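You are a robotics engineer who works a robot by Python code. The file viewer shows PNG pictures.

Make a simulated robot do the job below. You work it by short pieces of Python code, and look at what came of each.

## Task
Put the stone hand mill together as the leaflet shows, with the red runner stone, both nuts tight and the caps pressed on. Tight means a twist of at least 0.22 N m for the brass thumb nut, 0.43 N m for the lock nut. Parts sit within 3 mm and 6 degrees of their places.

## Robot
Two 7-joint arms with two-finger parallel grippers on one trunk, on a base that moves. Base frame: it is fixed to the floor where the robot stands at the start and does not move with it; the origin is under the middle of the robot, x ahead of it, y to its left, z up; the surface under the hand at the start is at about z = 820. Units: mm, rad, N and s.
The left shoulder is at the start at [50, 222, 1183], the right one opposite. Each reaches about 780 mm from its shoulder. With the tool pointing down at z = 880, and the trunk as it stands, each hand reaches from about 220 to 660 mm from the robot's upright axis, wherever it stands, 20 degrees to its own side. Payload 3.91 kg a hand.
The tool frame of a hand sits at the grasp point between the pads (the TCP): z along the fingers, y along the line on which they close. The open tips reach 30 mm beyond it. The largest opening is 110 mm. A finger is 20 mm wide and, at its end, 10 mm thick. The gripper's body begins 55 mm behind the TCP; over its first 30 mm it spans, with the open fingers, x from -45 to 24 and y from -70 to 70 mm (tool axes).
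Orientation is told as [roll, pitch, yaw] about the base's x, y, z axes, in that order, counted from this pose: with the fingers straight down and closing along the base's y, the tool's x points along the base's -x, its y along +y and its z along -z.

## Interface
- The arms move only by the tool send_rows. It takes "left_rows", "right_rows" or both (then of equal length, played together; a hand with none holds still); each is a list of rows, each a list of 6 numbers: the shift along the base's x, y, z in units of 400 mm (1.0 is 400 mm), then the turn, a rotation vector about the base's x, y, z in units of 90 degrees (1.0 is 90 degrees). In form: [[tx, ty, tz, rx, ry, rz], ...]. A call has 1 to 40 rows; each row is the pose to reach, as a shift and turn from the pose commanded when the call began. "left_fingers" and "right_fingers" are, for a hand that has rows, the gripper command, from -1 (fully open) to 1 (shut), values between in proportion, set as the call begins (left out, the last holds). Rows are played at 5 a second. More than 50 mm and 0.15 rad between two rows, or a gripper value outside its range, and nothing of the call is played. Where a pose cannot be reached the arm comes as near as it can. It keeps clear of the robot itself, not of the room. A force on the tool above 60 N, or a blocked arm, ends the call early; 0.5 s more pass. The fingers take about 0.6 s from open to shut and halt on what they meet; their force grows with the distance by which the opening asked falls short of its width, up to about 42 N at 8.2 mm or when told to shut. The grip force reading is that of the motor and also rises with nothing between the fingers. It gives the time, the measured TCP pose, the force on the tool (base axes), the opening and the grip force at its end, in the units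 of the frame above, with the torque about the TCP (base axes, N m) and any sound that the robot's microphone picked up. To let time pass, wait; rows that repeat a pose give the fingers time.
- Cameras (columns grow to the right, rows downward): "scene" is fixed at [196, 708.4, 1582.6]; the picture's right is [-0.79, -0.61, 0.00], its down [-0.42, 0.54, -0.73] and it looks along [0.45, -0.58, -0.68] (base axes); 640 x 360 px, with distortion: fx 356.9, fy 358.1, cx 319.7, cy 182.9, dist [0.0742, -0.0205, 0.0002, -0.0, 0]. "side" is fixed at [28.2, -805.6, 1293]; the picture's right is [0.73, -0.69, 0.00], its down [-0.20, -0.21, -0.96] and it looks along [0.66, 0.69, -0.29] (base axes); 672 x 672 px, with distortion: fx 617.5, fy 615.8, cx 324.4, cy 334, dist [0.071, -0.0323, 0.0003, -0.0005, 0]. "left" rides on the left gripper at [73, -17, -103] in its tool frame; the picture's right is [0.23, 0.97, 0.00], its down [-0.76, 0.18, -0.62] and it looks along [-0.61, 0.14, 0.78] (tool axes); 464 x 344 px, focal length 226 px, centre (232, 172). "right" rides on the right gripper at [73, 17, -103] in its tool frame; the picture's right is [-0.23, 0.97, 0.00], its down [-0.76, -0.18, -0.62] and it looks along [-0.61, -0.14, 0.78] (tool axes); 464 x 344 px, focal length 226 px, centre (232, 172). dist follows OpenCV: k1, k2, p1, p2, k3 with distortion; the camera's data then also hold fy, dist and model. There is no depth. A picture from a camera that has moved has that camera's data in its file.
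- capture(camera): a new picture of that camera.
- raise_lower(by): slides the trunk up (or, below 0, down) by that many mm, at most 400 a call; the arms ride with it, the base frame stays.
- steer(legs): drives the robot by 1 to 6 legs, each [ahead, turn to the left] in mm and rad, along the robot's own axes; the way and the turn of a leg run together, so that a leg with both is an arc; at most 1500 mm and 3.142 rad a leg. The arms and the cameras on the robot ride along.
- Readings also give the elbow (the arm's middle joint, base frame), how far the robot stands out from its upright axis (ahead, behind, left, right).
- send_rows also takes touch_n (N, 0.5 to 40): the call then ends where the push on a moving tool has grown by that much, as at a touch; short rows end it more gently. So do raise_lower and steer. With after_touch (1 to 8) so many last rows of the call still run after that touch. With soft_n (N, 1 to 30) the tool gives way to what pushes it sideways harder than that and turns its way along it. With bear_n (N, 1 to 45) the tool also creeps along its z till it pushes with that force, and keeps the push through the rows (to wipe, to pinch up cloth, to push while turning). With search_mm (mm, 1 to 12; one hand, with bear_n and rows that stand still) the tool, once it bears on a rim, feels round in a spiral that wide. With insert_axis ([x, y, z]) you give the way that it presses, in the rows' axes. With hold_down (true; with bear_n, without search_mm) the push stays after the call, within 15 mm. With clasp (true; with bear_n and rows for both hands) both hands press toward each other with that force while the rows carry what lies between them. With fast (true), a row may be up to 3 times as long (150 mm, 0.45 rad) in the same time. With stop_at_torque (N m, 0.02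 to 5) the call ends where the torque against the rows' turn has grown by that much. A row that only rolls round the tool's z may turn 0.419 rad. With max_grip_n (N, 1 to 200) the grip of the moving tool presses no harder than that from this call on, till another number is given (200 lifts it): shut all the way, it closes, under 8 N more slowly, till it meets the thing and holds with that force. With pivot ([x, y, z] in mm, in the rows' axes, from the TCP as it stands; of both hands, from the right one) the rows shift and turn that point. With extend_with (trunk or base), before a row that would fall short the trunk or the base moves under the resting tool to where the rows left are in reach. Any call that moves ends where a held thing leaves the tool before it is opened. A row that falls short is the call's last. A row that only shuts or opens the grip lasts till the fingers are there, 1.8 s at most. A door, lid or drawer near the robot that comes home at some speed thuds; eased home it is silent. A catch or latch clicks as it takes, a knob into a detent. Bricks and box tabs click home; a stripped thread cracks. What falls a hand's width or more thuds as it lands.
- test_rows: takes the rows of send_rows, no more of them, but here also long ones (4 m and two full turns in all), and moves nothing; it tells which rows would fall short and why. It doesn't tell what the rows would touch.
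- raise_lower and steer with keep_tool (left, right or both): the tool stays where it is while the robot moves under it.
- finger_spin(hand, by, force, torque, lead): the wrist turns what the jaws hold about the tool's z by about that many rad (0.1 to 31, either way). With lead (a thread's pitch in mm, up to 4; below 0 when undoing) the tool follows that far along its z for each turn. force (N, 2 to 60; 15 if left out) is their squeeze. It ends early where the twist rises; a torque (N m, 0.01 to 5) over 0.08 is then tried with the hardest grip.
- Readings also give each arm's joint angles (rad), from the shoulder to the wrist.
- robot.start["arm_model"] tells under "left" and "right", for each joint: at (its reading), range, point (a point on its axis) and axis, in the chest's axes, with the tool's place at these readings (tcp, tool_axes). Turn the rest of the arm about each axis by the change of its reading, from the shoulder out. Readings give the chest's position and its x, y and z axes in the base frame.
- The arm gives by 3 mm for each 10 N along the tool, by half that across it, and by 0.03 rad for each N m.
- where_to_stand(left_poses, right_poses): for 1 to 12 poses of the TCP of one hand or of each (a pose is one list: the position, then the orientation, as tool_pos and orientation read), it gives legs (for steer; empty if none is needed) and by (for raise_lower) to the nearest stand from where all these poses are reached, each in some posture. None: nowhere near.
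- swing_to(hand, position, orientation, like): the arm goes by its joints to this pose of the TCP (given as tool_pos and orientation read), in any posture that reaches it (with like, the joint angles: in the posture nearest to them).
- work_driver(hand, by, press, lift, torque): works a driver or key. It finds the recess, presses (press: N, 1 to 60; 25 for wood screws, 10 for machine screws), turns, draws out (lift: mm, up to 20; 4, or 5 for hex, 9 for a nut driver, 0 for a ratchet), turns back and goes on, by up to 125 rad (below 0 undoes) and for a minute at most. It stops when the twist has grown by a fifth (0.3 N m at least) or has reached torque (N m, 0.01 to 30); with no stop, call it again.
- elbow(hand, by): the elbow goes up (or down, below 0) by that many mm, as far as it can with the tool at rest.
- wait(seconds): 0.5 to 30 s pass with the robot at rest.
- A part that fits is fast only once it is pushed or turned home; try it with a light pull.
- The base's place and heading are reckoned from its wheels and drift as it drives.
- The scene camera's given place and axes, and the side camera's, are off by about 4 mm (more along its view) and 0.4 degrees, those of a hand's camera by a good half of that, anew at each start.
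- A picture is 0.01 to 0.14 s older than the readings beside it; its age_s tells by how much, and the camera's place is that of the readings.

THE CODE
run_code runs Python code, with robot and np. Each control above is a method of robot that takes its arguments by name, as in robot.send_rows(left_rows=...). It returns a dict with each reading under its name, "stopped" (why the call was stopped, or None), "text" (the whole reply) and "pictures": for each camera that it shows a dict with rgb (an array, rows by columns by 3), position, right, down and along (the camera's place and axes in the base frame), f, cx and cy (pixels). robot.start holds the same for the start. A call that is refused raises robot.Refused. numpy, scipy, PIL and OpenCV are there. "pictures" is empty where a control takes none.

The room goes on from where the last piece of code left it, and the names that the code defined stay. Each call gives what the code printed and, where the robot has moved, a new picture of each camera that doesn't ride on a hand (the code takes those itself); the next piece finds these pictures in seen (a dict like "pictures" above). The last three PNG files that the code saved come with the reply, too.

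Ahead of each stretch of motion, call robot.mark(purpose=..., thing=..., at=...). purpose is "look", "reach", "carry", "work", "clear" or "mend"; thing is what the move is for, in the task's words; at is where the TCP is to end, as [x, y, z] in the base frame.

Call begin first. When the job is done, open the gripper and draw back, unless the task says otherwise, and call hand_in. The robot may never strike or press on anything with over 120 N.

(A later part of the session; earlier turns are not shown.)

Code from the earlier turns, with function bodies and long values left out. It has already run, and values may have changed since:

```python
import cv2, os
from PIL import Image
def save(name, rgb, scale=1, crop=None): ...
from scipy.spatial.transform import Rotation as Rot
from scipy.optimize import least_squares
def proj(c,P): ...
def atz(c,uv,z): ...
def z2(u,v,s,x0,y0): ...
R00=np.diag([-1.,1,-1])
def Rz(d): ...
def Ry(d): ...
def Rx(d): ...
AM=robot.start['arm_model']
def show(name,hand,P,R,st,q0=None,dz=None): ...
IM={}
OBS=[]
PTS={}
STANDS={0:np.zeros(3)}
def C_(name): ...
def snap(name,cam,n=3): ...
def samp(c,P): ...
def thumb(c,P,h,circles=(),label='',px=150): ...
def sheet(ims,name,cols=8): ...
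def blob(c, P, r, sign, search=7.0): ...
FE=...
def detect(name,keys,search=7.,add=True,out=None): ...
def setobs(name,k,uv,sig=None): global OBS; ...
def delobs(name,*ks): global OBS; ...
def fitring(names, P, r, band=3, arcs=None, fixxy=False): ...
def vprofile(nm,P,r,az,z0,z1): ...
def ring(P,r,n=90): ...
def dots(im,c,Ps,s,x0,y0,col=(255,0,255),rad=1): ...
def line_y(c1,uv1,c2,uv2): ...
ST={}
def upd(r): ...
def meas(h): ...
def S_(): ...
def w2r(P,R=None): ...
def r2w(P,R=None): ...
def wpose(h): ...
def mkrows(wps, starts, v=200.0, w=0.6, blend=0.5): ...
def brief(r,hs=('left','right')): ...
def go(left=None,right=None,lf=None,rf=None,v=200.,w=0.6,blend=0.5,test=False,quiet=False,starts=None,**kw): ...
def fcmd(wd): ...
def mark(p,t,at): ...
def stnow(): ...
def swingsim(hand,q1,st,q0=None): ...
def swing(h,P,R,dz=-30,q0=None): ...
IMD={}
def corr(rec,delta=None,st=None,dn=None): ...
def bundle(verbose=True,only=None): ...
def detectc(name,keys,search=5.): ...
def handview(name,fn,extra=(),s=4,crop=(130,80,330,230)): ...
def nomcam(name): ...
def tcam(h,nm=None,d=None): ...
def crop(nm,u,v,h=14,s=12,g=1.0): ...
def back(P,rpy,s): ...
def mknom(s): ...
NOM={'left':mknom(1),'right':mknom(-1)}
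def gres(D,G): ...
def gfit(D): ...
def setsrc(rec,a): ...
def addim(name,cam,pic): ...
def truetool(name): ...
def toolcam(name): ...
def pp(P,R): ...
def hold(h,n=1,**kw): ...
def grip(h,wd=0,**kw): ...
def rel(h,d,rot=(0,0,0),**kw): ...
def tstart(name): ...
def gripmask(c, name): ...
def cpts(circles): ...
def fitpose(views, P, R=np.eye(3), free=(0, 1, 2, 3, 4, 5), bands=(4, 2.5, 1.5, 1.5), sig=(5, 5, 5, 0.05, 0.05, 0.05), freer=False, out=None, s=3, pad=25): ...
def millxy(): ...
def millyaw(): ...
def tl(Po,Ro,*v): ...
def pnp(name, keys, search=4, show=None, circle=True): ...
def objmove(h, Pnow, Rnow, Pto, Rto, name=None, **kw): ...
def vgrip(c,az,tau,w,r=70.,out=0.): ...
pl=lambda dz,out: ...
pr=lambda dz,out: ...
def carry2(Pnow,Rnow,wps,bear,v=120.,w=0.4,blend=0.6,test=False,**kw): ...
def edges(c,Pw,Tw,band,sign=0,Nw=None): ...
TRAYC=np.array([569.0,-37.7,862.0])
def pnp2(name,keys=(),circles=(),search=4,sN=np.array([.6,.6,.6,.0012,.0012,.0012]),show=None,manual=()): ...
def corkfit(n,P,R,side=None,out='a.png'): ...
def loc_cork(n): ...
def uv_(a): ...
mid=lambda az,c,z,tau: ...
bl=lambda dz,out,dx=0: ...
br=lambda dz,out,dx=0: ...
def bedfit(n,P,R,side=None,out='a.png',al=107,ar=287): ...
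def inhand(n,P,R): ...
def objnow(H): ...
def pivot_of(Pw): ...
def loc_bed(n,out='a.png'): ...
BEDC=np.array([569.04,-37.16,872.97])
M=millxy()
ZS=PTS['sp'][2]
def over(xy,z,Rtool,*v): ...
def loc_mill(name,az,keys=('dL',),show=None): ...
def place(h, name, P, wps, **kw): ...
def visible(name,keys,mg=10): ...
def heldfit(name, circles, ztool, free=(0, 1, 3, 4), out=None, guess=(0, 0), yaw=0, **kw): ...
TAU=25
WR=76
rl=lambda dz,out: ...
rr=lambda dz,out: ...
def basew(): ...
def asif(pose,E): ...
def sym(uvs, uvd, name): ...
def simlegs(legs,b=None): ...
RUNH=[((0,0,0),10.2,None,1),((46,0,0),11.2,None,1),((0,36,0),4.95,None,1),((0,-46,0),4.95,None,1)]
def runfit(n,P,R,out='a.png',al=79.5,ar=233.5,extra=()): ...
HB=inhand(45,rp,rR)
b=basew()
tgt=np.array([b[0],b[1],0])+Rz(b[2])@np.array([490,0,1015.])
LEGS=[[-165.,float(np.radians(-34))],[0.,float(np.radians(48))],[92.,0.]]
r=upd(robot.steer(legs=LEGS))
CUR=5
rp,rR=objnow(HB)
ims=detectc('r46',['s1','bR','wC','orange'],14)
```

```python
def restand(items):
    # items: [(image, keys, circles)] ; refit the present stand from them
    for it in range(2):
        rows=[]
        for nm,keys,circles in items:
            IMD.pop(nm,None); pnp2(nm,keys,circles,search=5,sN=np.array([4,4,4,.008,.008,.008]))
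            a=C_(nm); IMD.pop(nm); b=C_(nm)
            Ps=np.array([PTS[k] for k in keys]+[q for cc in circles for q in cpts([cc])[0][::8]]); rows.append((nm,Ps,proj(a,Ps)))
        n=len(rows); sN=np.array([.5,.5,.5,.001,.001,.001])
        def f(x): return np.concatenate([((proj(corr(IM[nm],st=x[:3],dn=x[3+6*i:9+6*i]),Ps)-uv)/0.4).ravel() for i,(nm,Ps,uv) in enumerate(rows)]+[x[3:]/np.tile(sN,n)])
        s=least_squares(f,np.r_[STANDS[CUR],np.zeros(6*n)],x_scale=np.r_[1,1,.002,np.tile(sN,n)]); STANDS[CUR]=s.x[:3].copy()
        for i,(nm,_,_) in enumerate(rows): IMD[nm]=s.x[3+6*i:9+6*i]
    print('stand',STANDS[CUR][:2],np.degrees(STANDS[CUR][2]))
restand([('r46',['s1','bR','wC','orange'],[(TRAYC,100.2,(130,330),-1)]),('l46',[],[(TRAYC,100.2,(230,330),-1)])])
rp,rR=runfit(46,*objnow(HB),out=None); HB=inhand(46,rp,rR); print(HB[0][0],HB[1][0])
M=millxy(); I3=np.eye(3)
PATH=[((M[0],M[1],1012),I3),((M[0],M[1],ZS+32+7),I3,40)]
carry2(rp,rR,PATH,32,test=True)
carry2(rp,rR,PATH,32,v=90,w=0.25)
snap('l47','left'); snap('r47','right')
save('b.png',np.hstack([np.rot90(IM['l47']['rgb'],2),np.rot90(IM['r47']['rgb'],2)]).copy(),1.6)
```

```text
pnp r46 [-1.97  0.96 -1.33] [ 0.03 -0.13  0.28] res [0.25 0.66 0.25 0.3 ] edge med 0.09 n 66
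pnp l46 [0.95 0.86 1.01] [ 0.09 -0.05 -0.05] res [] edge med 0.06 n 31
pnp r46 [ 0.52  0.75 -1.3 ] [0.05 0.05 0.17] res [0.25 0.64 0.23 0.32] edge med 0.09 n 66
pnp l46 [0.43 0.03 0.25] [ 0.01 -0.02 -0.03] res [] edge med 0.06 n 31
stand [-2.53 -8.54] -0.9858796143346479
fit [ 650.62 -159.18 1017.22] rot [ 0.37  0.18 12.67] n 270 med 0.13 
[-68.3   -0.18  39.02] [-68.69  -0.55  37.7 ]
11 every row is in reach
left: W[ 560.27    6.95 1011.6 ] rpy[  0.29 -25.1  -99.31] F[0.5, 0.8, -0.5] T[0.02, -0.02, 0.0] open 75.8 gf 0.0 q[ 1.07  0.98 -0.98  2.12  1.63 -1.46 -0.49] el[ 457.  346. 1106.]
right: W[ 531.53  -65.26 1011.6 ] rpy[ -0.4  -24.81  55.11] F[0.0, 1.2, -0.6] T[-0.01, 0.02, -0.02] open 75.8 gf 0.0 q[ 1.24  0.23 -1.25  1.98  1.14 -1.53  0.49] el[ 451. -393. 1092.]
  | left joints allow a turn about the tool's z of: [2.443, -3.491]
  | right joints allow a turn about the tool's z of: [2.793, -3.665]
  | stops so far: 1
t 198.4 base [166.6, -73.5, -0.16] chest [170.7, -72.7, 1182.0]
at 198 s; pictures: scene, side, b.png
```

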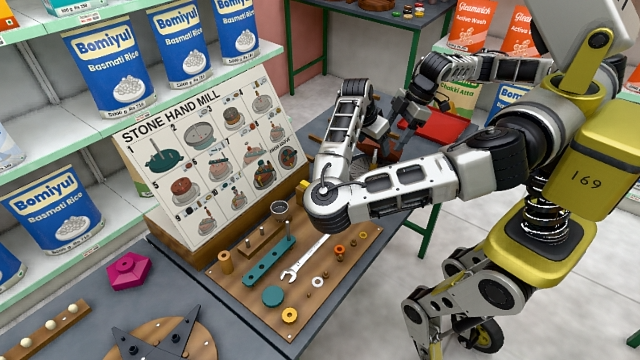

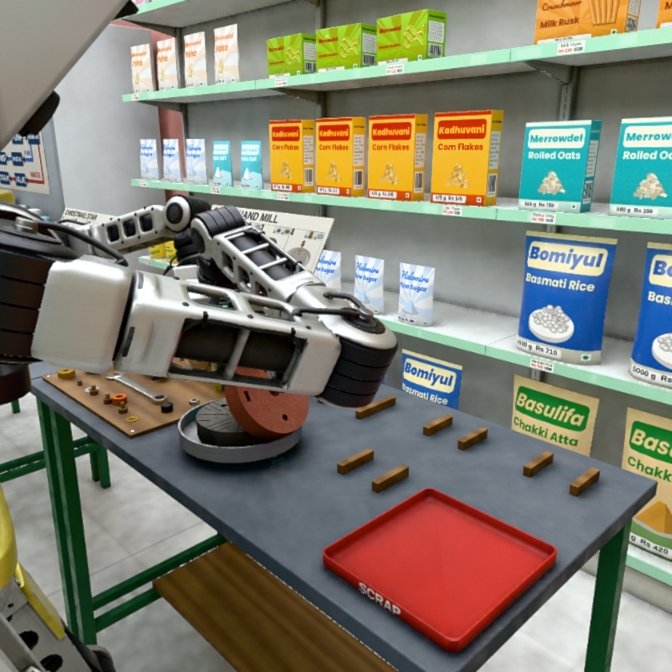

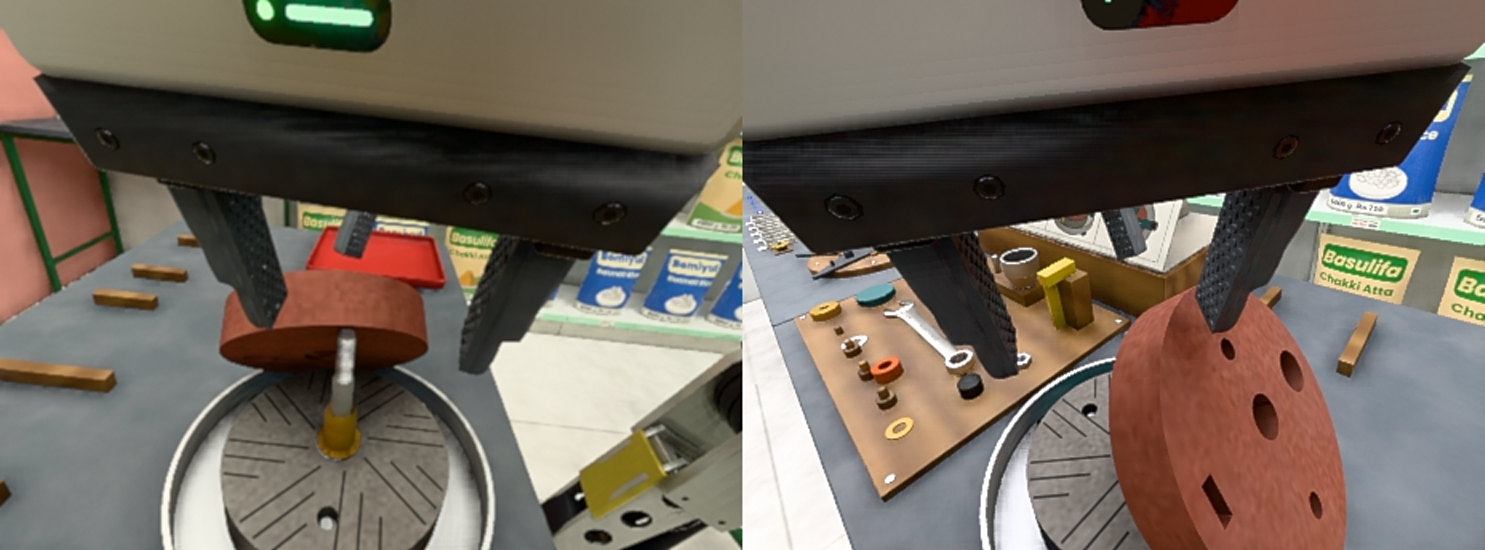

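```python
print(ST.get('stopped'))
snap('sd47','side'); snap('sc47','scene')
save('a.png',IM['sd47']['rgb'],7,(165,360,335,480)); save('b.png',np.rot90(IM['r47']['rgb'],2).copy(),4,(130,140,420,344)); save('c.png',np.rot90(IM['l47']['rgb'],2).copy(),4,(80,130,340,344))
print({k:v for k,v in ST.items() if not k.startswith(('left','right','chest'))})
```

```text
None
{'stopped': None, 't': 198.4, 'trunk travel left (down, up)': [-424.0, 58.0], 'robot x, y, heading': [166.6, -73.5, -0.16], 'stands out': [429.0, 293.0, 530.0, 332.0], 'arm_model': {'left': {'at': [-0.04189, 2.09335, 0.61069, 2.12023, -0.83235, 1.70484, -2.36213], 'range': [[-1.15192, 2.96706], [-0.40143, 2.56563], [-2.56563, 2.56563], [0.03491, 2.51327], [-2.86234, 2.86234], [-2.00713, 2.00713], [-3.00197, 3.00197]], 'point': [[50.0, 157.8, 0.0], [50.0, 222.2, 0.0], [51.9, 299.6, 44.5], [73.0, 474.4, 157.6], [147.1, 422.0, 183.3], [285.1, 285.6, 209.5], [285.1, 285.5, 154.5]], 'axis': [[0.0, -1.0, 0.0], [0.9991, 0.0, -0.042], [-0.0209, -0.8666, -0.4986], [0.5432, 0.4088, -0.7334], [-0.7049, 0.6966, -0.1338], [0.703, 0.7112, -0.0007], [0.0004, 0.0006, 1.0]], 'slides': [False, False, False, False, False, False, False], 'tcp': [285.1, 285.5, 19.5], 'tool_axes': [[-1.0, 0.0001, 0.0004], [0.0001, 1.0, -0.0006], [-0.0004, -0.0006, -1.0]]}, 'right': {'at': [1.8312, 0.26756, -1.4001, 1.40499, -1.35455, 1.84289, -1.95285], 'range': [[-1.15192, 2.96706], [-0.40143, 2.56563], [-2.56563, 2.56563], [0.03491, 2.51327], [-2.86234, 2.86234], [-2.00713, 2.00713], [-3.00197, 3.00197]], 'point': [[50.0, -157.8, 0.0], [50.0, -222.2, 0.0], [133.2, -245.8, 22.2], [331.5, -281.9, 78.5], [382.3, -207.9, 107.5], [452.6, -32.9, 160.2], [452.6, -32.9, 105.2]], 'axis': [[0.0, -1.0, 0.0], [0.2575, 0.0, -0.9663], [0.9319, -0.2644, 0.2483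], [-0.2972, -0.1639, 0.9407], [0.359, 0.8937, 0.2691], [-0.9279, 0.3728, -0.0001], [0.0003, 0.0003, -1.0]], 'slides': [False, False, False, False, False, False, False], 'tcp': [452.6, -32.8, -29.8], 'tool_axes': [[-1.0, -0.0001, -0.0003], [-0.0001, 1.0, 0.0003], [0.0003, 0.0003, -1.0]]}}, 'stopped in row 8 (left hand)': "the force on the tool changed by as much as was asked; the commanded pose now lies on the row's line, as far along as the tool got", 'stopped in row 4 (left hand)': "the force on the tool changed by as much as was asked; the commanded pose now lies on the row's line, as far along as the tool got", 'stopped in row 20 (right hand)': "the force on the tool changed by as much as was asked; the commanded pose now lies on the row's line, as far along as the tool got", 'stopped in row 14 (left hand)': "the force on the tool changed by as much as was asked; the commanded pose now lies on the row's line, as far along as the tool got", 'stops so far': 1, 'stopped in leg 2': "the robot was blocked (the scanner: something stands in the base's way); the commanded pose is now the measured one"}
at 198 s; pictures: a.png, b.png, c.png
```

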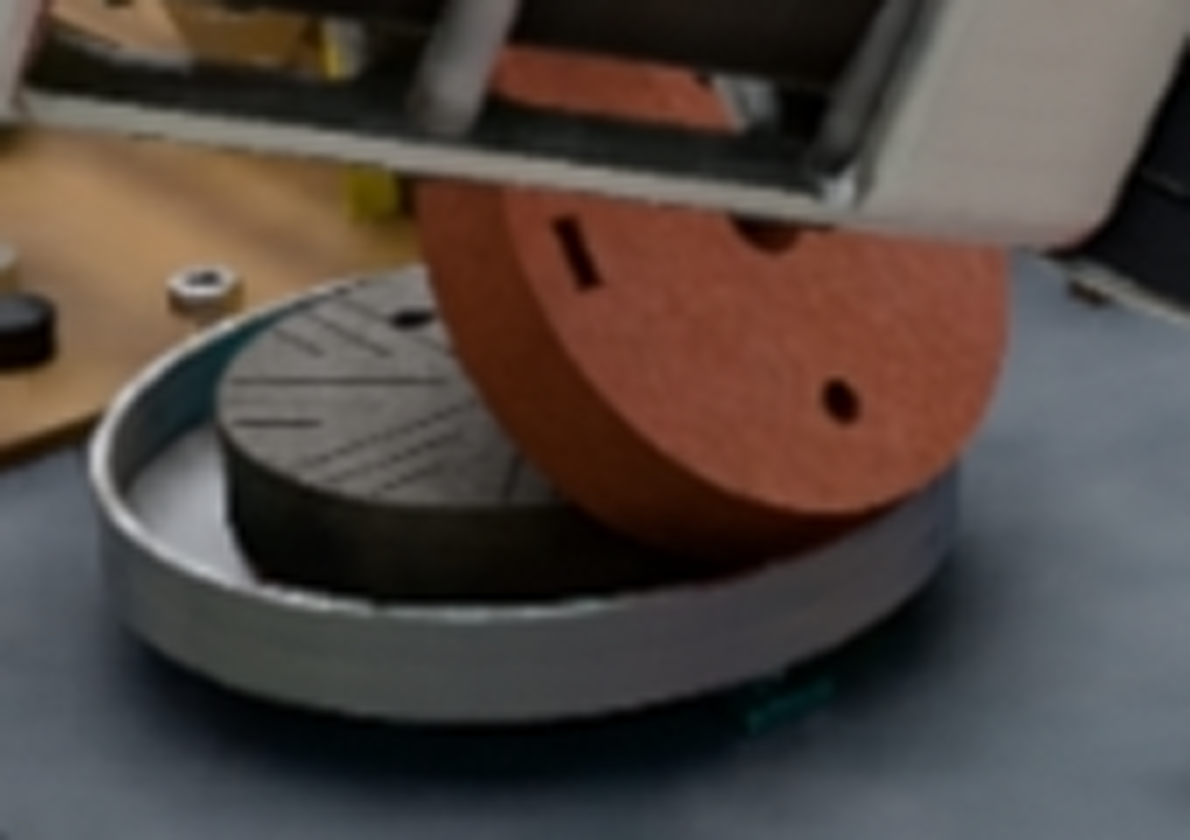

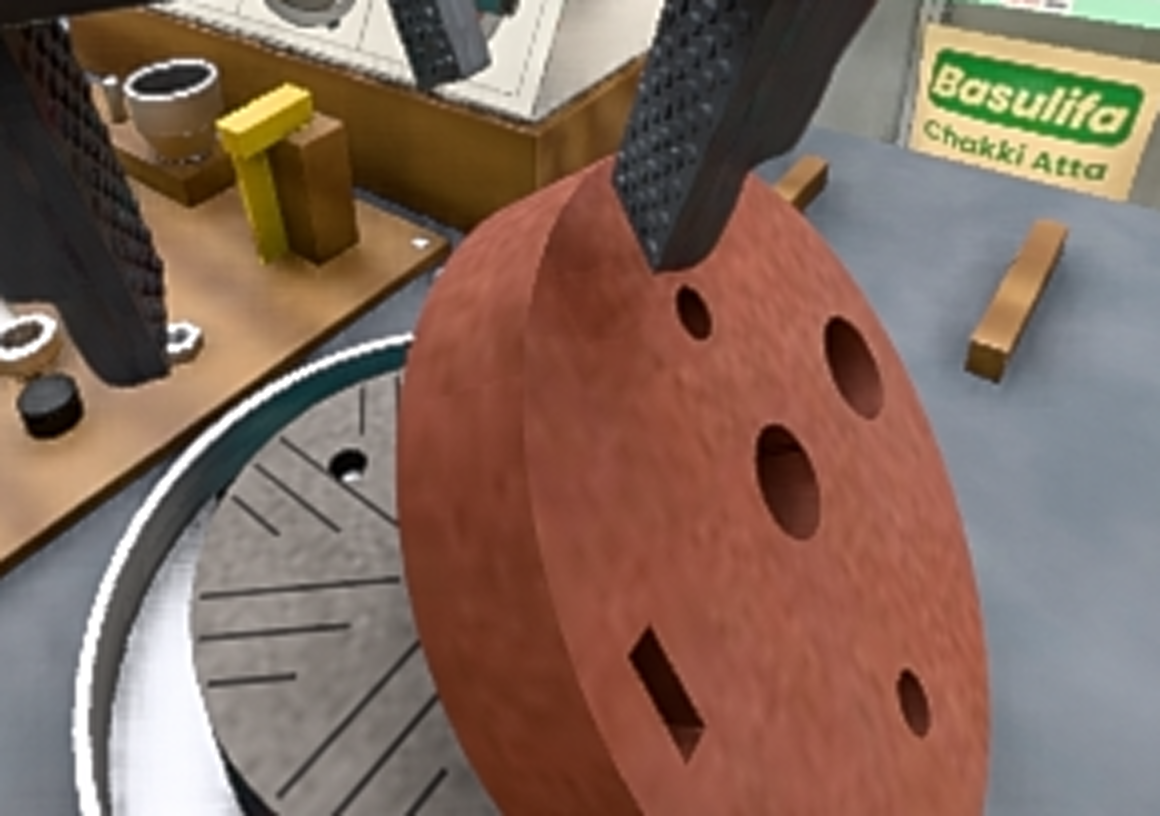

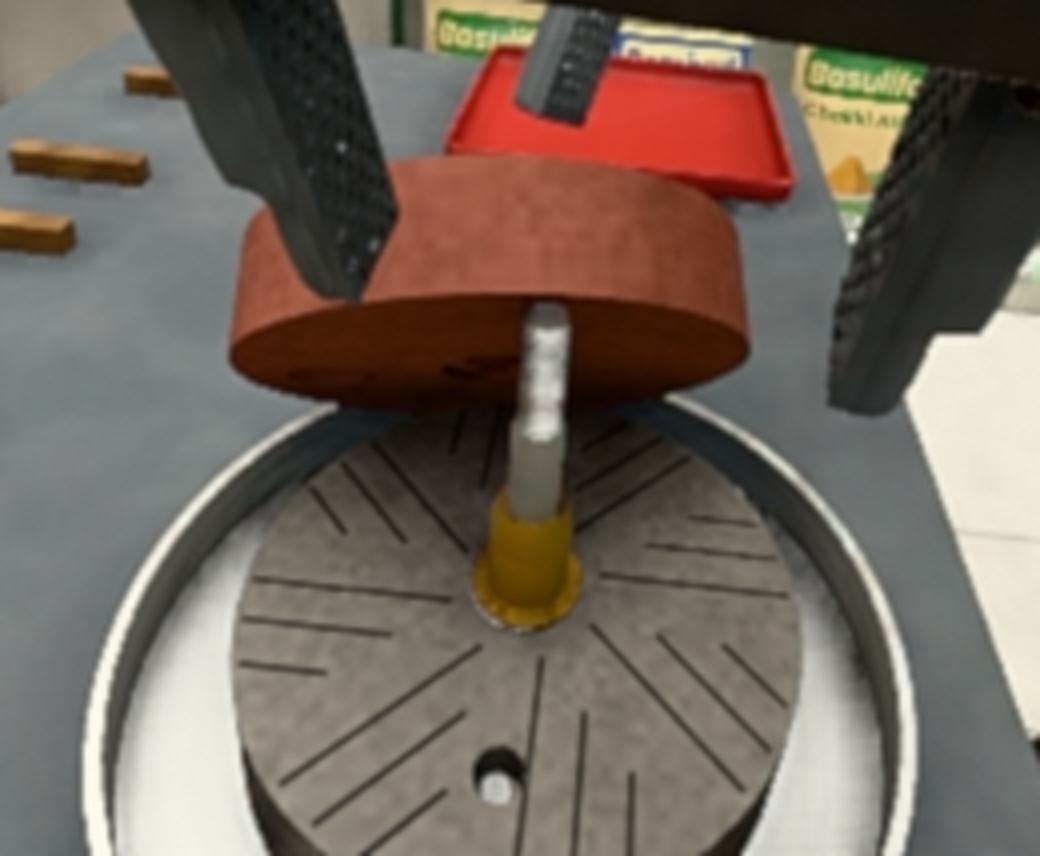

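```python
pnp2('l47',['dL'],[(TRAYC,100.2,(-40,200),-1),(BEDC,70,(-10,190),1)],search=3); pnp2('r47',['s1','wC','orange','dL'],[(TRAYC,100.2,(90,200),-1)],search=3)
def ur(x,y): a=z2(x,y,4,130,140); return (463-a[0],343-a[1])
ob=[('r47',(0,36,0),ur(693,312)),('r47',(46,0,0),ur(853,367)),('r47',(0,0,0),ur(787,480)),('r47',(0,-46,0),ur(912,702)),('r47',(-55,0,0),ur(668,692)),('sd47',(0,-46,0),z2(840,401,7,165,360)),('sd47',(-55,0,0),z2(578,253,7,165,360))]
s=least_squares(lambda x:np.concatenate([proj(C_(n),x[:3]+Rot.from_rotvec(x[3:]).apply(p))-uv for n,p,uv in ob]),[570,-105,930,0.9,0,0]); print(s.x,s.fun.round(1))
fp,fR=fitpose([('r47',RUNH+[((0,0,0),70,(-20,220),0),((0,0,-32),70,(110,200),0)]),('sd47',RUNH[3:]+[((0,0,0),70,(190,340),0),((0,0,-32),70,(180,240),0)]),('l47',[((0,0,-32),70,(0,180),0),((0,0,0),70,(30,150),0)])],s.x[:3],Rot.from_rotvec(s.x[3:]).as_matrix(),out='a.png',bands=(3,2,1.5,1.2))
n=fR[:,2]; print('normal',n,'tilt',np.degrees(np.arccos(n[2])),'az',np.degrees(np.arctan2(n[1],n[0])))
up=np.array([0,0,1.])-n*n[2]; up/=np.linalg.norm(up); print('up',up,'in body',fR.T@up,np.degrees(np.arctan2(*(fR.T@up)[[1,0]])))
for nm,P in(('top face high',fp+70*up),('under high',fp+70*up-32*n),('top face low',fp-70*up),('under low',fp-70*up-32*n),('com',fp-16*n)): print(nm,P.round(1),'r',np.linalg.norm(P[:2]-M).round(1))
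print('spindle tip in body',fR.T@(np.r_[M,ZS]-fp))
for h in('left','right'):
    P,R=truetool(h[0]+'47')
    for sg in(-1,1): print(h,sg,[(fR.T@(P+R@np.array([x,sg*y,30])-fp)).round(0) for x in(-10,10) for y in(38,48)])
```

```text
pnp l47 [-0.02 -0.62 -0.67] [-0.02  0.03  0.03] res [0.2] edge med 0.42 n 81
pnp r47 [-0.2  -0.29 -0.09] [-0.    0.09 -0.05] res [0.39 0.09 0.17 1.29] edge med 0.21 n 24
[ 588.32 -102.47  926.43    0.91    0.16    0.01] [-0.1 -0.   0.2  0.3 -0.2  0.1 -0.3  0.  -0.1  0.2 -0.4  0.6 -0.7  0.3]
fit [ 588.26 -102.47  926.67] rot [52.04  7.72  4.13] n 406 med 0.18 
normal [ 0.14 -0.78  0.61] tilt 52.44851309567306 az -79.88330345163868
up [-0.11  0.6   0.79] in body [-0.17  0.99  0.  ] 99.76077171942595
top face high [580.8 -60.5 982.2] r 26.0
under high [576.3 -35.5 962.7] r 7.3
top face low [ 595.8 -144.5  871.2] r 110.5
under low [ 591.3 -119.5  851.7] r 85.2
com [586.  -90.  916.9] r 55.4
spindle tip in body [-18.35  63.85 -34.52]
left -1 [array([-69., 103., -46.]), array([-79., 103., -49.]), array([-64., 107., -65.]), array([-73., 108., -67.])]
left 1 [array([  4., 100., -26.]), array([ 14., 100., -23.]), array([ 10., 105., -45.]), array([ 19., 104., -42.])]
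right -1 [array([-18.,  68.,  10.]), array([-11.,  65.,  15.]), array([-28.,  51.,  15.]), array([-21.,  48.,  20.])]
right 1 [array([-77.,  91., -33.]), array([-84.,  94., -39.]), array([-87.,  74., -28.]), array([-94.,  78., -34.])]
at 198 s; pictures: none, as the robot has not moved
```

```python
def pinch(P,R,beta,depth,sg=1,back=0.):
    o=R@uv_(beta); z=-o; y=sg*R[:,2]; x=np.cross(y,z)
    return P-16*R[:,2]+o*(70-depth+30+back),np.c_[x,y,z]
from scipy.spatial.transform import Slerp
def stonepath(k):
    # 0: as it leans ... 4: level over the spindle, 5: on the bush
    Rk=lambda t:Slerp([0,1],Rot.from_matrix([fR,np.eye(3)]))(t).as_matrix()
    com=fp-16*fR[:,2]
    W=[(com,0),(com+[0,0,25],0),(com+[-3,-5,62],0.45),(np.array([575,-75,992.]),1),(np.r_[M,986],1),(np.r_[M,908],1)]
    c,t=W[k]; R=Rk(t); return c+16*R[:,2],R
def minclear(P,R):
    # distance of the stone from the spindle, tray and bed stone (sampled)
    pts=np.vstack([np.c_[np.tile(M,(20,1)),np.linspace(900,ZS,20)],ring(TRAYC,98.5),ring(BEDC,70)]); B=(pts-P)@R
    d=np.hypot(np.maximum(np.hypot(B[:,0],B[:,1])-70,0),np.maximum(np.abs(B[:,2]+16)-16,0)); return d[:20].min().round(1),d[20:].min().round(1)
print([minclear(*stonepath(k)) for k in range(5)])
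b=basew(); print(b)
for back in(0,90):
  st=(b[0]-back*np.cos(np.radians(b[2])),b[1]-back*np.sin(np.radians(b[2])),b[2],1182)
  for sg in(1,-1):
    print('back',back,'sg',sg); q=np.array(ST['left_joint angles'])
    q=show('pre','left',*pinch(*stonepath(0),145,42,sg,70),st,q,dz=-110)
    for k in range(6): q=show(str(k),'left',*pinch(*stonepath(k),145,42,sg),st,q,dz=-130)
```

```text
[(np.float64(2.5), np.float64(0.0)), (np.float64(17.8), np.float64(14.1)), (np.float64(31.0), np.float64(70.6)), (np.float64(18.0), np.float64(103.0)), (np.float64(12.0), np.float64(97.0))]
(np.float64(163.50355256734866), np.float64(-75.13244249816086), np.float64(-10.153204336427818))
back 0 sg 1
pre         left   q=[ 1.24  0.4  -1.85  2.49  0.14 -1.99 -0.53] err=33.5 5.9 elbow=[ 530.  184. 1085.]
0           left   q=[ 1.04  0.64 -1.68  2.43 -0.01 -1.63 -0.77] err=0.0 0.0 elbow=[ 492.  255. 1053.]
1           left   q=[ 1.03  0.63 -1.58  2.47  0.05 -1.68 -0.83] err=0.0 0.0 elbow=[ 493.  254. 1052.]
2           left   q=[ 1.02  0.78 -1.72  2.49 -0.33 -1.4  -0.44] err=15.1 1.4 elbow=[ 475.  292. 1062.]
3           left   q=[ 0.8   0.98 -1.78  2.46 -1.01 -1.17  0.17] err=0.0 0.0 elbow=[ 418.  346. 1052.]
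4           left   q=[ 0.39  1.15 -1.41  2.48 -1.15 -0.96  0.22] err=0.0 0.0 elbow=[ 353.  385. 1055.]
5           left   q=[ 0.73  1.02 -1.94  2.21 -1.32 -1.18  0.48] err=0.0 0.0 elbow=[ 402.  355. 1048.]
back 0 sg -1
pre         left   q=[ 0.86  0.45 -1.56  2.49 -0.13 -1.99  2.22] err=33.6 5.9 elbow=[ 478.  206. 1001.]
0           left   q=[ 1.03  0.64 -1.68  2.43 -0.01 -1.63  2.37] err=0.0 0.0 elbow=[ 491.  255. 1051.]
1           left   q=[ 1.03  0.63 -1.58  2.47  0.05 -1.68  2.31] err=0.0 0.0 elbow=[ 493.  253. 1052.]
2           left   q=[ 1.02  0.77 -1.72  2.49 -0.33 -1.4   2.7 ] err=15.1 1.4 elbow=[ 475.  292. 1062.]
3           left   q=[ 0.    0.87 -0.93  2.46 -0.98 -0.75  2.98] err=0.0 0.0 elbow=[302. 347. 979.]
4           left   q=[-0.41  0.83 -0.51  2.48 -1.02 -0.47  2.98] err=0.0 0.0 elbow=[223. 356. 984.]
5           left   q=[-0.62  0.36 -0.24  2.21 -0.47  0.06  2.18] err=0.0 0.0 elbow=[124. 259. 943.]
back 90 sg 1
pre         left   q=[ 1.09  0.69 -1.51  2.42  0.17 -1.57 -0.87] err=0.0 0.0 elbow=[ 406.  285. 1072.]
0           left   q=[ 1.02  0.64 -1.47  2.16  0.12 -1.37 -0.94] err=0.0 0.0 elbow=[ 403.  272. 1052.]
1           left   q=[ 1.01  0.64 -1.38  2.2   0.18 -1.42 -1.01] err=0.0 0.0 elbow=[ 403.  271. 1052.]
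2           left   q=[ 0.93  0.79 -1.38  2.29 -0.09 -1.13 -0.63] err=0.0 0.0 elbow=[ 376.  314. 1052.]
3           left   q=[ 0.83  0.93 -1.54  2.23 -0.82 -0.93  0.2 ] err=0.0 0.0 elbow=[ 344.  348. 1051.]
4           left   q=[ 0.63  1.06 -1.36  2.26 -0.93 -0.81  0.26] err=0.0 0.0 elbow=[ 305.  379. 1053.]
5           left   q=[ 0.82  0.95 -1.77  2.03 -1.18 -0.98  0.57] err=0.0 0.0 elbow=[ 337.  354. 1050.]
back 90 sg -1
pre         left   q=[ 1.08  0.69 -1.5   2.42  0.16 -1.57  2.26] err=0.0 0.0 elbow=[ 405.  285. 1069.]
0           left   q=[ 1.02  0.64 -1.47  2.16  0.12 -1.37  2.2 ] err=0.0 0.0 elbow=[ 403.  272. 1052.]
1           left   q=[ 1.01  0.63 -1.38  2.2   0.18 -1.42  2.14] err=0.0 0.0 elbow=[ 403.  271. 1052.]
2           left   q=[ 0.93  0.79 -1.38  2.29 -0.09 -1.13  2.51] err=0.0 0.0 elbow=[ 377.  313. 1052.]
3           left   q=[ 0.31  0.81 -0.94  2.23 -0.73 -0.67  2.98] err=0.0 0.0 elbow=[275. 339. 979.]
4           left   q=[ 0.06  0.86 -0.7   2.26 -0.76 -0.52  2.98] err=0.0 0.0 elbow=[229. 359. 979.]
5           left   q=[-0.22  0.51 -0.42  2.03 -1.06 -0.13  2.98] err=0.0 0.0 elbow=[149. 294. 921.]
at 198 s; pictures: none, as the robot has not moved
```

```python
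import inspect
for nm,cam in (('sc48','scene'),('sd48','side'),('L48','left'),('R48','right')): snap(nm,cam)
a=cv2.resize(IM['sd48']['rgb'][250:480,180:500],None,fx=3,fy=3,interpolation=cv2.INTER_CUBIC)
Image.fromarray(a).save('a.png')
b=cv2.resize(IM['sc48']['rgb'][60:300,150:500],None,fx=3,fy=3,interpolation=cv2.INTER_CUBIC)
Image.fromarray(b).save('b.png')
c=np.hstack([np.rot90(cv2.resize(IM[n]['rgb'],None,fx=1.6,fy=1.6,interpolation=cv2.INTER_CUBIC),2) for n in('L48','R48')])
Image.fromarray(np.ascontiguousarray(c)).save('c.png')
print(fp,fR,STANDS,CUR,basew())
```

```text
[ 588.26 -102.47  926.67] [[ 0.99  0.06  0.14]
 [ 0.07  0.62 -0.78]
 [-0.13  0.78  0.61]] {0: array([0., 0., 0.]), 1: array([-3.17, -1.43, -0.  ]), 2: array([-5.59, -3.84, -0.  ]), 3: array([-2.84, -2.74, -0.  ]), 4: array([-3.79, -7.03, -0.02]), 5: array([-2.53, -8.54, -0.02])} 5 (np.float64(163.50355256734866), np.float64(-75.13244249816086), np.float64(-10.153204336427818))
at 198 s; pictures: a.png, b.png, c.png
```

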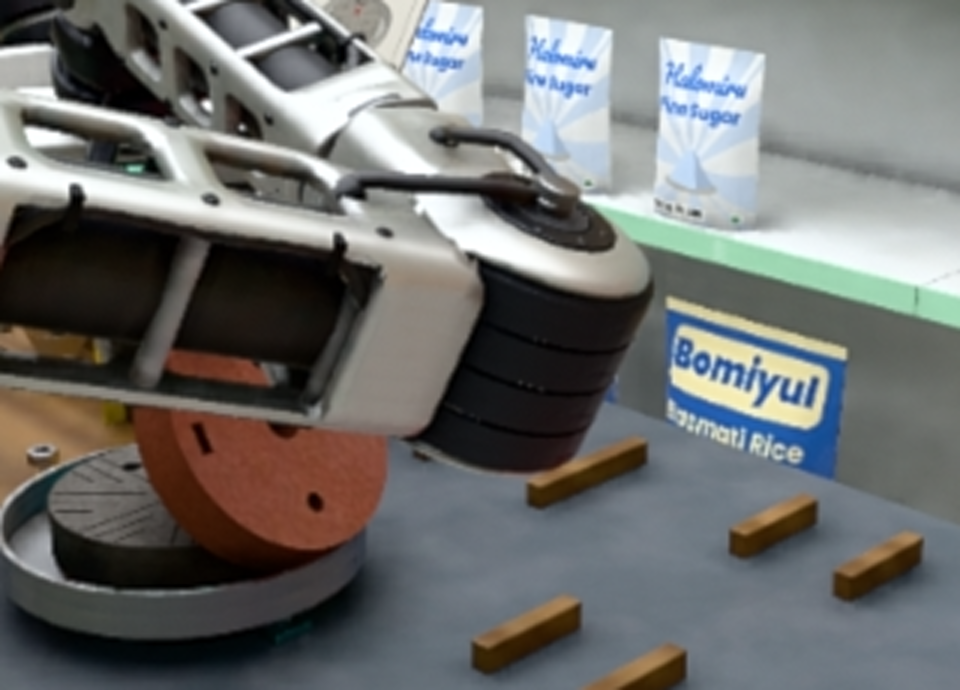

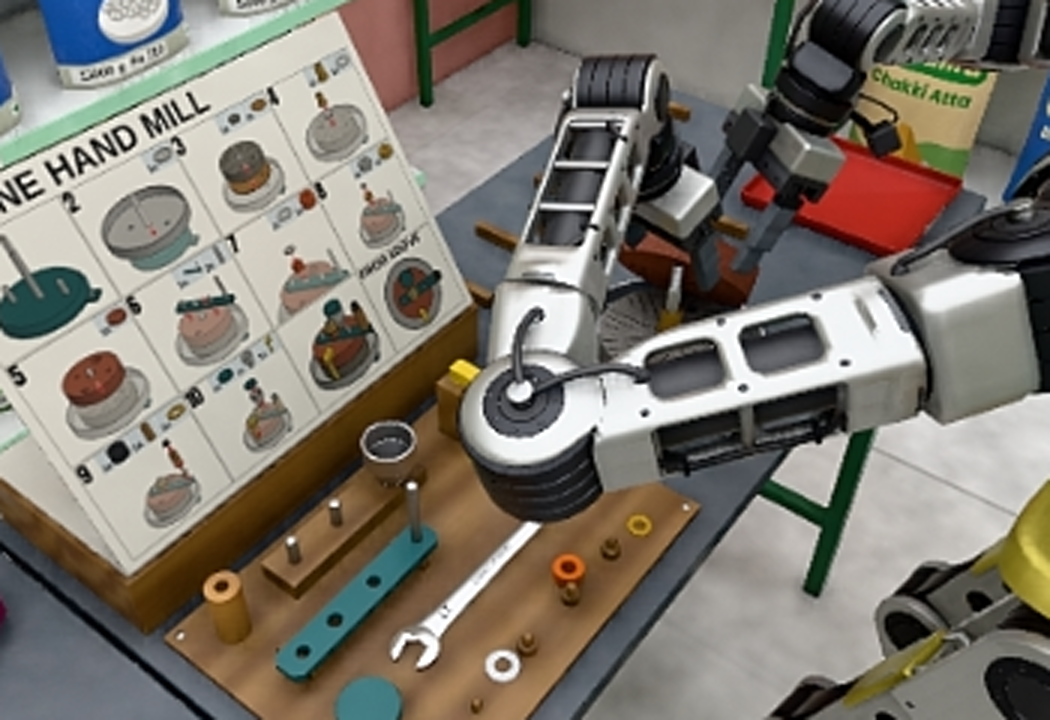

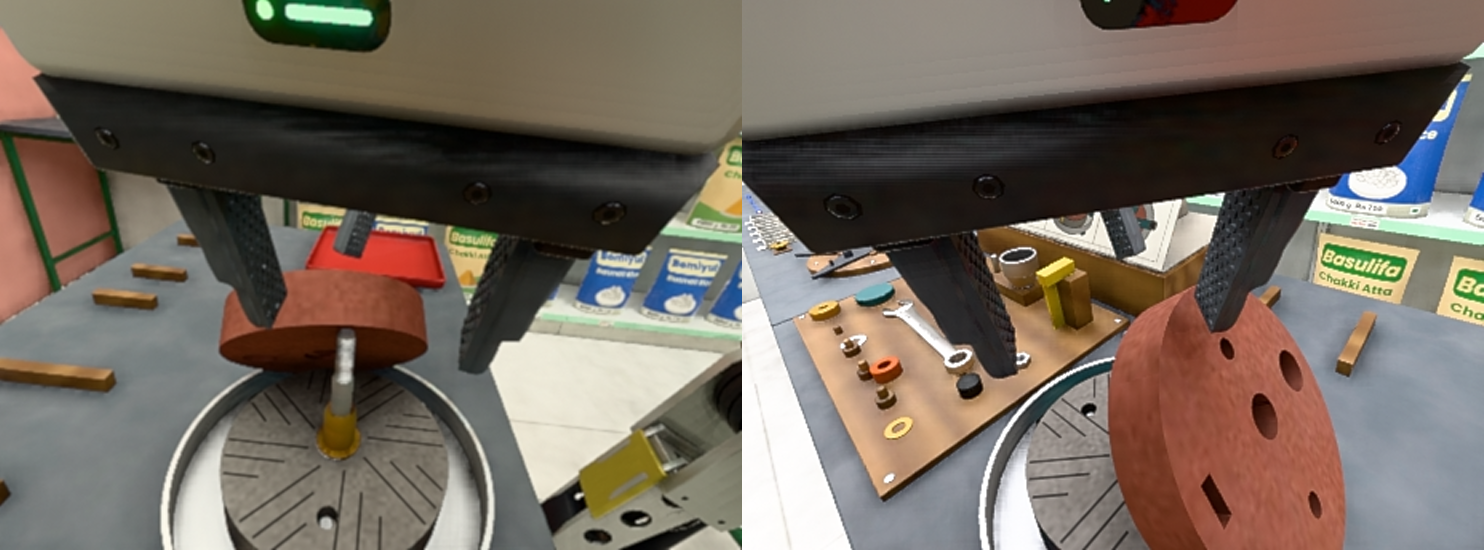

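```python
np.set_printoptions(precision=2,suppress=True,linewidth=170)
print('spindle tip in body',(np.r_[M,ZS]-fp)@fR, np.degrees(np.arctan2(*(((np.r_[M,ZS]-fp)@fR)[[1,0]]))))
x,y,hd,cz=stnow(); st2=(x-90*np.cos(np.radians(hd)),y-90*np.sin(np.radians(hd)),hd,cz); print(stnow(),st2)
for beta in (125,135,145):
    print('beta',beta)
    q=np.array(ST['left_joint angles'])
    for nm,(P,R) in [('pre',pinch(fp,fR,beta,42,1,65))]+[('k%d'%k,pinch(*stonepath(k),beta,42,1)) for k in range(6)]:
        p,r=w2r(P,R); q=show(nm+str(P.round(0)),'left',p,r,st2,q,-130)
    P,R=pinch(fp,fR,beta,42,1)
    # lower finger distance to spindle
    S=np.c_[np.tile(M,(30,1)),np.linspace(875,ZS,30)]; B=(S-P)@R
    d=np.sqrt(np.maximum(np.abs(B[:,0])-10,0)**2+np.maximum(np.abs(B[:,1]+34)-9,0)**2+np.maximum(B[:,2]-30,0)**2); print('finger-spindle axis',d.min())
    print('tool z',R[:,2],'tool x',R[:,0])
print(AM['left']['range'])
p,r=w2r((617,-164,1092),Rz(90)@Ry(-22)@R00); show('park','right',p,r,st2,np.array(ST['right_joint angles']),-100); print(ST['right_joint angles'])
```

```text
spindle tip in body [-18.35  63.85 -34.52] 106.03402207927971
(170.7, -72.7, np.float64(-9.167324722093172), 1182.0) (np.float64(81.84954449619356), np.float64(-58.36136140471787), np.float64(-9.167324722093172), 1182.0)
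beta 125
pre[ 522.  -32. 1005.]left   q=[ 0.87  0.83 -0.96  2.3   0.76 -1.3  -1.38] err=0.0 0.0 elbow=[ 368.  331. 1053.]
k0[556. -63. 959.]left   q=[ 0.94  0.74 -1.16  2.09  0.67 -1.14 -1.36] err=0.0 0.0 elbow=[ 385.  308. 1052.]
k1[556. -63. 984.]left   q=[ 0.94  0.73 -1.08  2.12  0.72 -1.22 -1.39] err=0.0 0.0 elbow=[ 388.  304. 1052.]
k2[ 551.  -54. 1004.]left   q=[ 0.78  0.92 -1.03  2.2   0.59 -0.71 -1.2 ] err=0.0 0.0 elbow=[ 344.  355. 1052.]
k3[542. -27. 992.]left   q=[ 0.57  1.05 -1.12  2.1  -1.29 -0.26  0.69] err=0.0 0.0 elbow=[ 300.  384. 1049.]
k4[536.  10. 986.]left   q=[ 0.35  1.13 -0.91  2.1  -1.8  -0.22  1.18] err=0.0 0.0 elbow=[ 267.  403. 1054.]
k5[536.  10. 908.]left   q=[ 0.58  1.07 -1.36  1.88 -1.95 -0.49  1.29] err=0.0 0.0 elbow=[ 296.  387. 1050.]
finger-spindle axis 0.0
tool z [ 0.52 -0.47 -0.72] tool x [0.84 0.41 0.34]
beta 135
pre[505. -42. 997.]left   q=[ 0.92  0.78 -1.17  2.39  0.43 -1.41 -1.15] err=0.0 0.0 elbow=[ 379.  318. 1053.]
k0[548. -67. 954.]left   q=[ 0.97  0.71 -1.31  2.16  0.37 -1.23 -1.13] err=0.0 0.0 elbow=[ 392.  298. 1052.]
k1[548. -67. 979.]left   q=[ 0.97  0.7  -1.22  2.19  0.43 -1.3  -1.18] err=0.0 0.0 elbow=[ 394.  295. 1052.]
k2[ 543.  -60. 1002.]left   q=[ 0.84  0.88 -1.19  2.27  0.18 -0.89 -0.85] err=0.0 0.0 elbow=[ 356.  343. 1052.]
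k3[534. -34. 992.]left   q=[ 0.67  1.02 -1.31  2.19 -0.93 -0.57  0.3 ] err=0.0 0.0 elbow=[ 315.  376. 1050.]
k4[528.   4. 986.]left   q=[ 0.42  1.12 -1.08  2.21 -1.1  -0.46  0.44] err=0.0 0.0 elbow=[ 276.  399. 1053.]
k5[528.   4. 908.]left   q=[ 0.66  1.04 -1.54  1.98 -1.45 -0.68  0.8 ] err=0.0 0.0 elbow=[ 308.  380. 1050.]
finger-spindle axis 3.0455208943282783
tool z [ 0.66 -0.39 -0.65] tool x [0.74 0.49 0.46]
beta 145
pre[491. -53. 986.]left   q=[ 1.    0.68 -1.43  2.41  0.13 -1.58 -0.94] err=0.0 0.0 elbow=[ 398.  289. 1053.]
k0[541. -73. 949.]left   q=[ 1.02  0.64 -1.48  2.17  0.12 -1.38 -0.93] err=0.0 0.0 elbow=[ 404.  278. 1052.]
k1[541. -73. 974.]left   q=[ 1.01  0.63 -1.39  2.21  0.17 -1.43 -1.  ] err=0.0 0.0 elbow=[ 405.  277. 1052.]
k2[536. -67. 999.]left   q=[ 0.93  0.79 -1.39  2.3  -0.1  -1.14 -0.63] err=0.0 0.0 elbow=[ 377.  319. 1052.]
k3[527. -42. 992.]left   q=[ 0.83  0.93 -1.55  2.24 -0.83 -0.94  0.2 ] err=0.0 0.0 elbow=[ 345.  354. 1051.]
k4[522.  -4. 986.]left   q=[ 0.63  1.06 -1.38  2.27 -0.93 -0.82  0.26] err=0.0 0.0 elbow=[ 304.  384. 1053.]
k5[522.  -4. 908.]left   q=[ 0.82  0.95 -1.79  2.04 -1.18 -0.99  0.56] err=0.0 0.0 elbow=[ 337.  360. 1050.]
finger-spindle axis 7.170860510264421
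tool z [ 0.77 -0.3  -0.56] tool x [0.62 0.55 0.56]
[[-1.15192, 2.96706], [-0.40143, 2.56563], [-2.56563, 2.56563], [0.03491, 2.51327], [-2.86234, 2.86234], [-2.00713, 2.00713], [-3.00197, 3.00197]]
park        right  q=[ 1.31 -0.05 -0.5   0.97  0.97 -1.99 -1.02] err=0.0 0.0 elbow=[ 387. -307. 1122.]
[1.237, 0.229, -1.253, 1.983, 1.136, -1.534, 0.492]
at 198 s; pictures: none, as the robot has not moved
```

```python
mark('mend','red runner stone',(560,-125,1080))
r=go(left=[((557,20,1030),Rz(-99)@Ry(-28)@R00),((552,30,1045),Rz(-99)@Ry(-32)@R00)],right=[((535,-88,1045),Rz(55)@Ry(-25)@R00),((565,-135,1085),Rz(68)@Ry(-22)@R00)],lf=fcmd(48),v=150,touch_n=None) if False else go(left=[((557,20,1030),Rz(-99)@Ry(-28)@R00),((552,30,1045),Rz(-99)@Ry(-32)@R00)],right=[((535,-88,1045),Rz(55)@Ry(-25)@R00),((565,-135,1085),Rz(68)@Ry(-22)@R00)],v=150)
if not r['stopped']:
    r=upd(robot.steer(legs=[[-90,0]])); brief(r)
    CUR=6; STANDS[6]=STANDS[5].copy()
for nm,cam in (('L49','left'),('R49','right')): snap(nm,cam)
c=np.hstack([np.rot90(cv2.resize(IM[n]['rgb'],None,fx=1.6,fy=1.6,interpolation=cv2.INTER_CUBIC),2) for n in('L49','R49')])
Image.fromarray(np.ascontiguousarray(c)).save('c.png'); print(basew())
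```

```text
left: W[ 552.47   29.99 1046.  ] rpy[  0.17 -32.31 -99.08] F[0.3, 0.3, 0.4] T[-0.02, 0.0, -0.03] open 75.8 gf 0.1 q[ 1.04  1.12 -0.86  2.15  1.82 -1.4  -0.59] el[ 423.  374. 1123.]
right: W[ 566.02 -135.57 1085.4 ] rpy[  0.23 -22.06  67.94] F[0.7, 0.4, -0.2] T[0.02, 0.0, 0.01] open 75.8 gf 0.0 q[ 1.36  0.36 -1.06  1.85  1.48 -1.65  0.05] el[ 446. -434. 1134.]
  | left joints allow a turn about the tool's z of: [2.443, -3.665]
  | right joints allow a turn about the tool's z of: [2.967, -2.967]
  | stops so far: 1
t 200.2 base [166.6, -73.5, -0.16] chest [170.7, -72.9, 1182.0]
left: W[ 464.83   46.   1044.  ] rpy[  0.17 -32.31 -98.96] F[-1.1, -0.1, -0.1] T[0.01, -0.02, -0.03] open 75.8 gf 0.0 q[ 1.04  1.12 -0.86  2.15  1.82 -1.4  -0.59] el[ 334.  393. 1121.]
right: W[ 478.42 -117.36 1086.3 ] rpy[  0.23 -22.    67.94] F[0.0, 0.2, -0.7] T[0.02, 0.02, 0.02] open 75.8 gf 0.0 q[ 1.36  0.36 -1.06  1.85  1.47 -1.65  0.05] el[ 360. -417. 1133.]
  | stops so far: 1
t 201.6 base [83.8, -59.6, -0.161] chest [81.7, -58.5, 1180.9]
(np.float64(80.95497313916724), np.float64(-59.80984368499537), np.float64(-10.210500115940903))
at 202 s; pictures: scene, side, c.png
```

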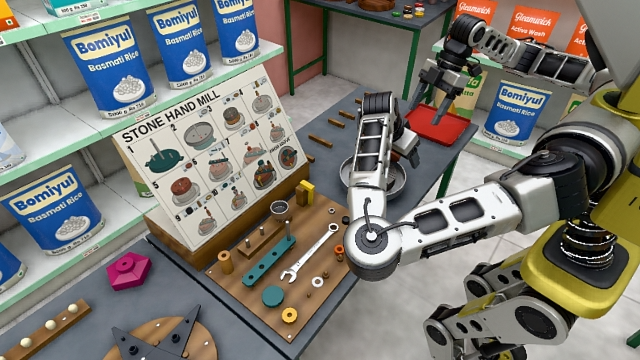

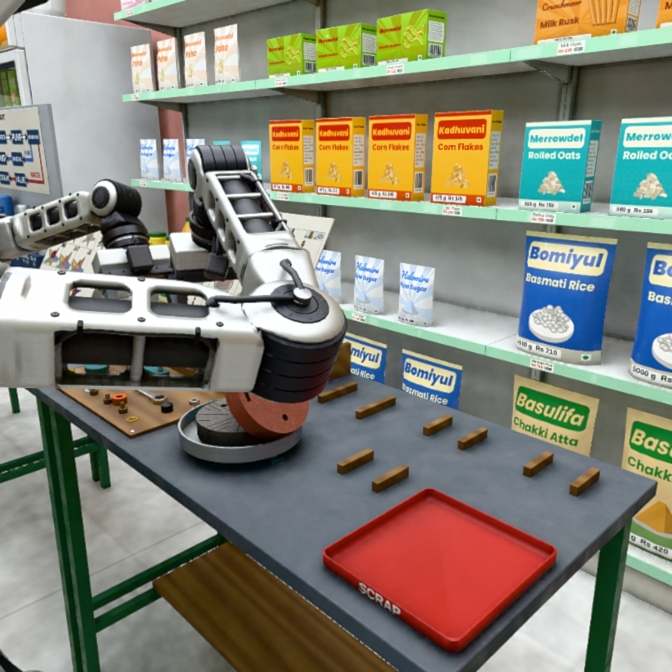

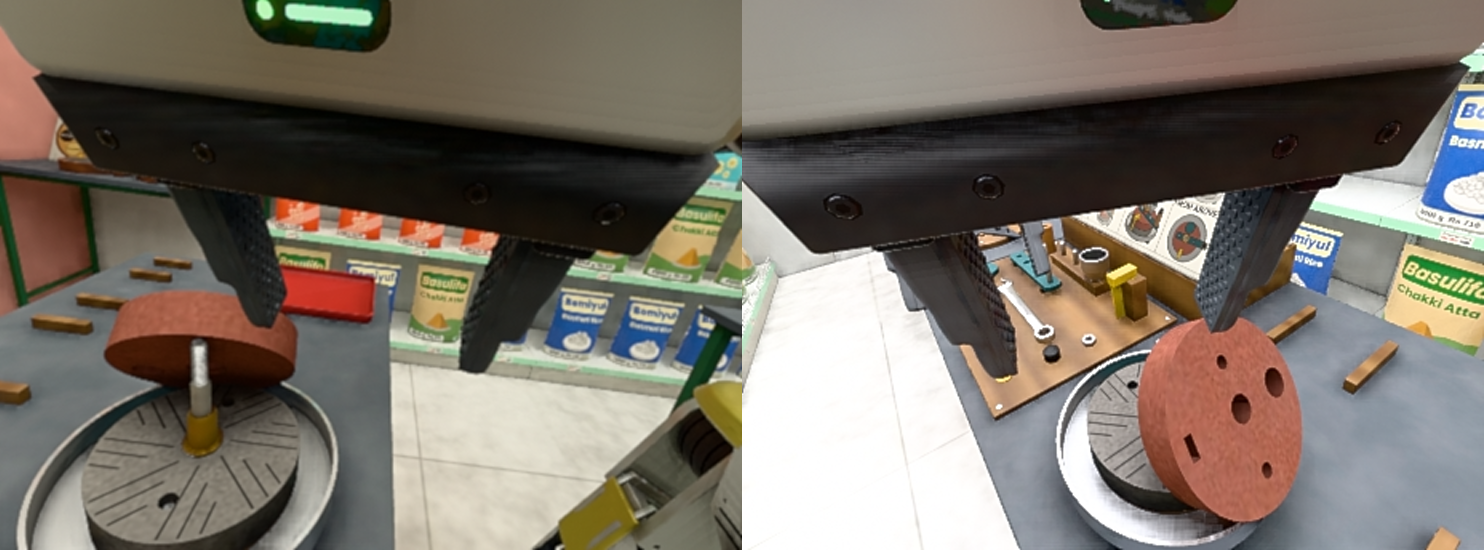

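```python
print({k:v.round(1) for k,v in PTS.items()}); print(FE)
print(visible('R49',list(FE)),visible('L49',list(FE)))
def ovl(nm,sets,s=3,box=None):
    c=C_(nm); H,W=c['rgb'].shape[:2]; x0,y0,x1,y1=box or (0,0,W,H)
    im=cv2.resize(c['rgb'][y0:y1,x0:x1],None,fx=s,fy=s,interpolation=cv2.INTER_CUBIC)
    cols=[(255,0,255),(0,255,0),(0,255,255),(255,255,0),(255,0,0),(0,0,255)]
    for i,Ps in enumerate(sets): dots(im,c,np.array(Ps,float).reshape(-1,3),s,x0,y0,cols[i%6],1.2)
    return np.ascontiguousarray(np.rot90(im,2)) if c.get('cam') in NOM else im
def body(P,R,circles): return P+cpts(circles)[0]@R.T
RUNO=[((0,0,0),70,None,0),((0,0,-32),70,None,0)]
S=[ring(BEDC,70),ring(TRAYC,100.2),body(fp,fR,RUNH+RUNO),[PTS[k] for k in FE]]
Image.fromarray(ovl('L49',S,3,(200,0,464,200))).save('a.png'); Image.fromarray(ovl('R49',S,3,(80,0,340,200))).save('b.png')
```

```text
{'s1': array([454.4, 113. , 827.9]), 's2': array([454.6, 477.9, 827.9]), 's3': array([708.7, 112.3, 827.9]), 's4': array([709.2, 477.5, 827.9]), 'tL': array([569.5,  47.9, 827.6]), 'tR': array([ 568.8, -121.9,  827.6]), 'dL': array([569.2,   8. , 864.8]), 'dR': array([569.2, -82.1, 864.8]), 'tray_c': array([824.3, -57.4, 838.5]), 'tray_f': array([869.3, -57.4, 838.5]), 'tray_n': array([779.3, -57.4, 838.5]), 'cork_c': array([ 648.9, -257.2,  839.9]), 'cork_f': array([ 693.9, -257.2,  839.9]), 'cork_n': array([ 604. , -257. ,  839.9]), 'bed_c': array([ 843.8, -267.4,  863.9]), 'bed_f': array([ 888.7, -267.1,  863.9]), 'bed_n': array([ 798.8, -267.4,  863.9]), 'run_c': array([ 843.5, -451.6,  868. ]), 'run_f': array([ 889.2, -452.1,  868. ]), 'run_L': array([ 843.7, -415.9,  868. ]), 'run_R': array([ 843.2, -497.9,  868. ]), 'wA': array([604.6, 249.2, 829.2]), 'wB': array([486. , 341.4, 829.3]), 'wC': array([476.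 , 156.8, 829.3]), 'orange': array([494.5, 240.8, 841.8]), 'thumb': array([480.1, 447.9, 843.2]), 'ck1': array([610.2, 435.1, 846.8]), 'ck0': array([611.6, 399.3, 845.9]), 'ck2': array([611.8, 353.4, 845.7]), 'bush': array([599.1, 191.1, 855.7]), 'grip': array([680.2, 447.3, 885.1]), 'post': array([612.6, 299.9, 914.9]), 'nut': array([591.7, 140.6, 835.9]), 'sp': array([569.3, -37.3, 957.8]), 'bL': array([569.2,   7.8, 873. ]), 'bR': array([568.9, -82.2, 873. ])}
{'s1': ((452, 114, 827), 3.5, 1), 's2': ((452, 480, 827), 3.5, 1), 's3': ((711, 114, 827), 3.5, 1), 's4': ((711, 480, 827), 3.5, 1), 'tL': ((567, 48, 826), 4, 1), 'tR': ((567, -120, 826), 4, 1), 'dL': ((566, 10, 868), 3.5, 1), 'dR': ((566, -81, 868), 3.5, 1), 'tray_c': ((824, -55, 840), 5.5, -1), 'tray_f': ((869, -55, 840), 5, -1), 'tray_n': ((779, -55, 840), 5, -1), 'cork_c': ((650, -255, 841), 6, -1), 'cork_f': ((695, -255, 841), 5.5, -1), 'cork_n': ((605, -255, 841), 5.5, -1), 'bed_c': ((844, -265, 866), 6, -1), 'bed_f': ((889, -265, 866), 5.5, -1), 'bed_n': ((799, -265, 866), 5.5, -1), 'run_c': ((845, -450, 870), 10, -1), 'run_f': ((890, -450, 870), 11, -1), 'run_L': ((845, -414, 870), 5, -1), 'run_R': ((845, -496, 870), 5, -1), 'wA': ((603, 253, 828), 6, -1), 'wB': ((485, 345, 828), 6, -1), 'wC': ((474, 160, 828), 5, -1), 'orange': ((494, 243, 840), 6, -1), 'thumb': ((485, 445, 838), 5, -1), 'ck1': ((611, 443, 849), 5, -1), 'ck0': ((611, 407, 849), 6, -1), 'ck2': ((611, 361, 849), 5, -1), 'bush': ((597, 192, 856), 6, -1), 'grip': ((678, 449, 885), 5, -1), 'post': ((611, 301, 915), 3.5, 1), 'nut': ((597, 143, 832), 5, -1), 'sp': ((568.2, -36.5, 959), 4.5, 1), 'pin1': ((678, 330, 868), 3.3, 1), 'bL': (None, 5.5, -1), 'bR': (None, 5.5, -1)}
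Traceback (most recent call last):
  File "code86", line 2, in <module>
    print(visible('R49',list(FE)),visible('L49',list(FE)))
          ~~~~~~~^^^^^^^^^^^^^^^^
  File "code64", line 5, in visible
    if (PTS[k]-c['position'])@c['along']<30: continue
        ~~~^^^
KeyError: 'pin1'
at 202 s; pictures: none, as the robot has not moved
```

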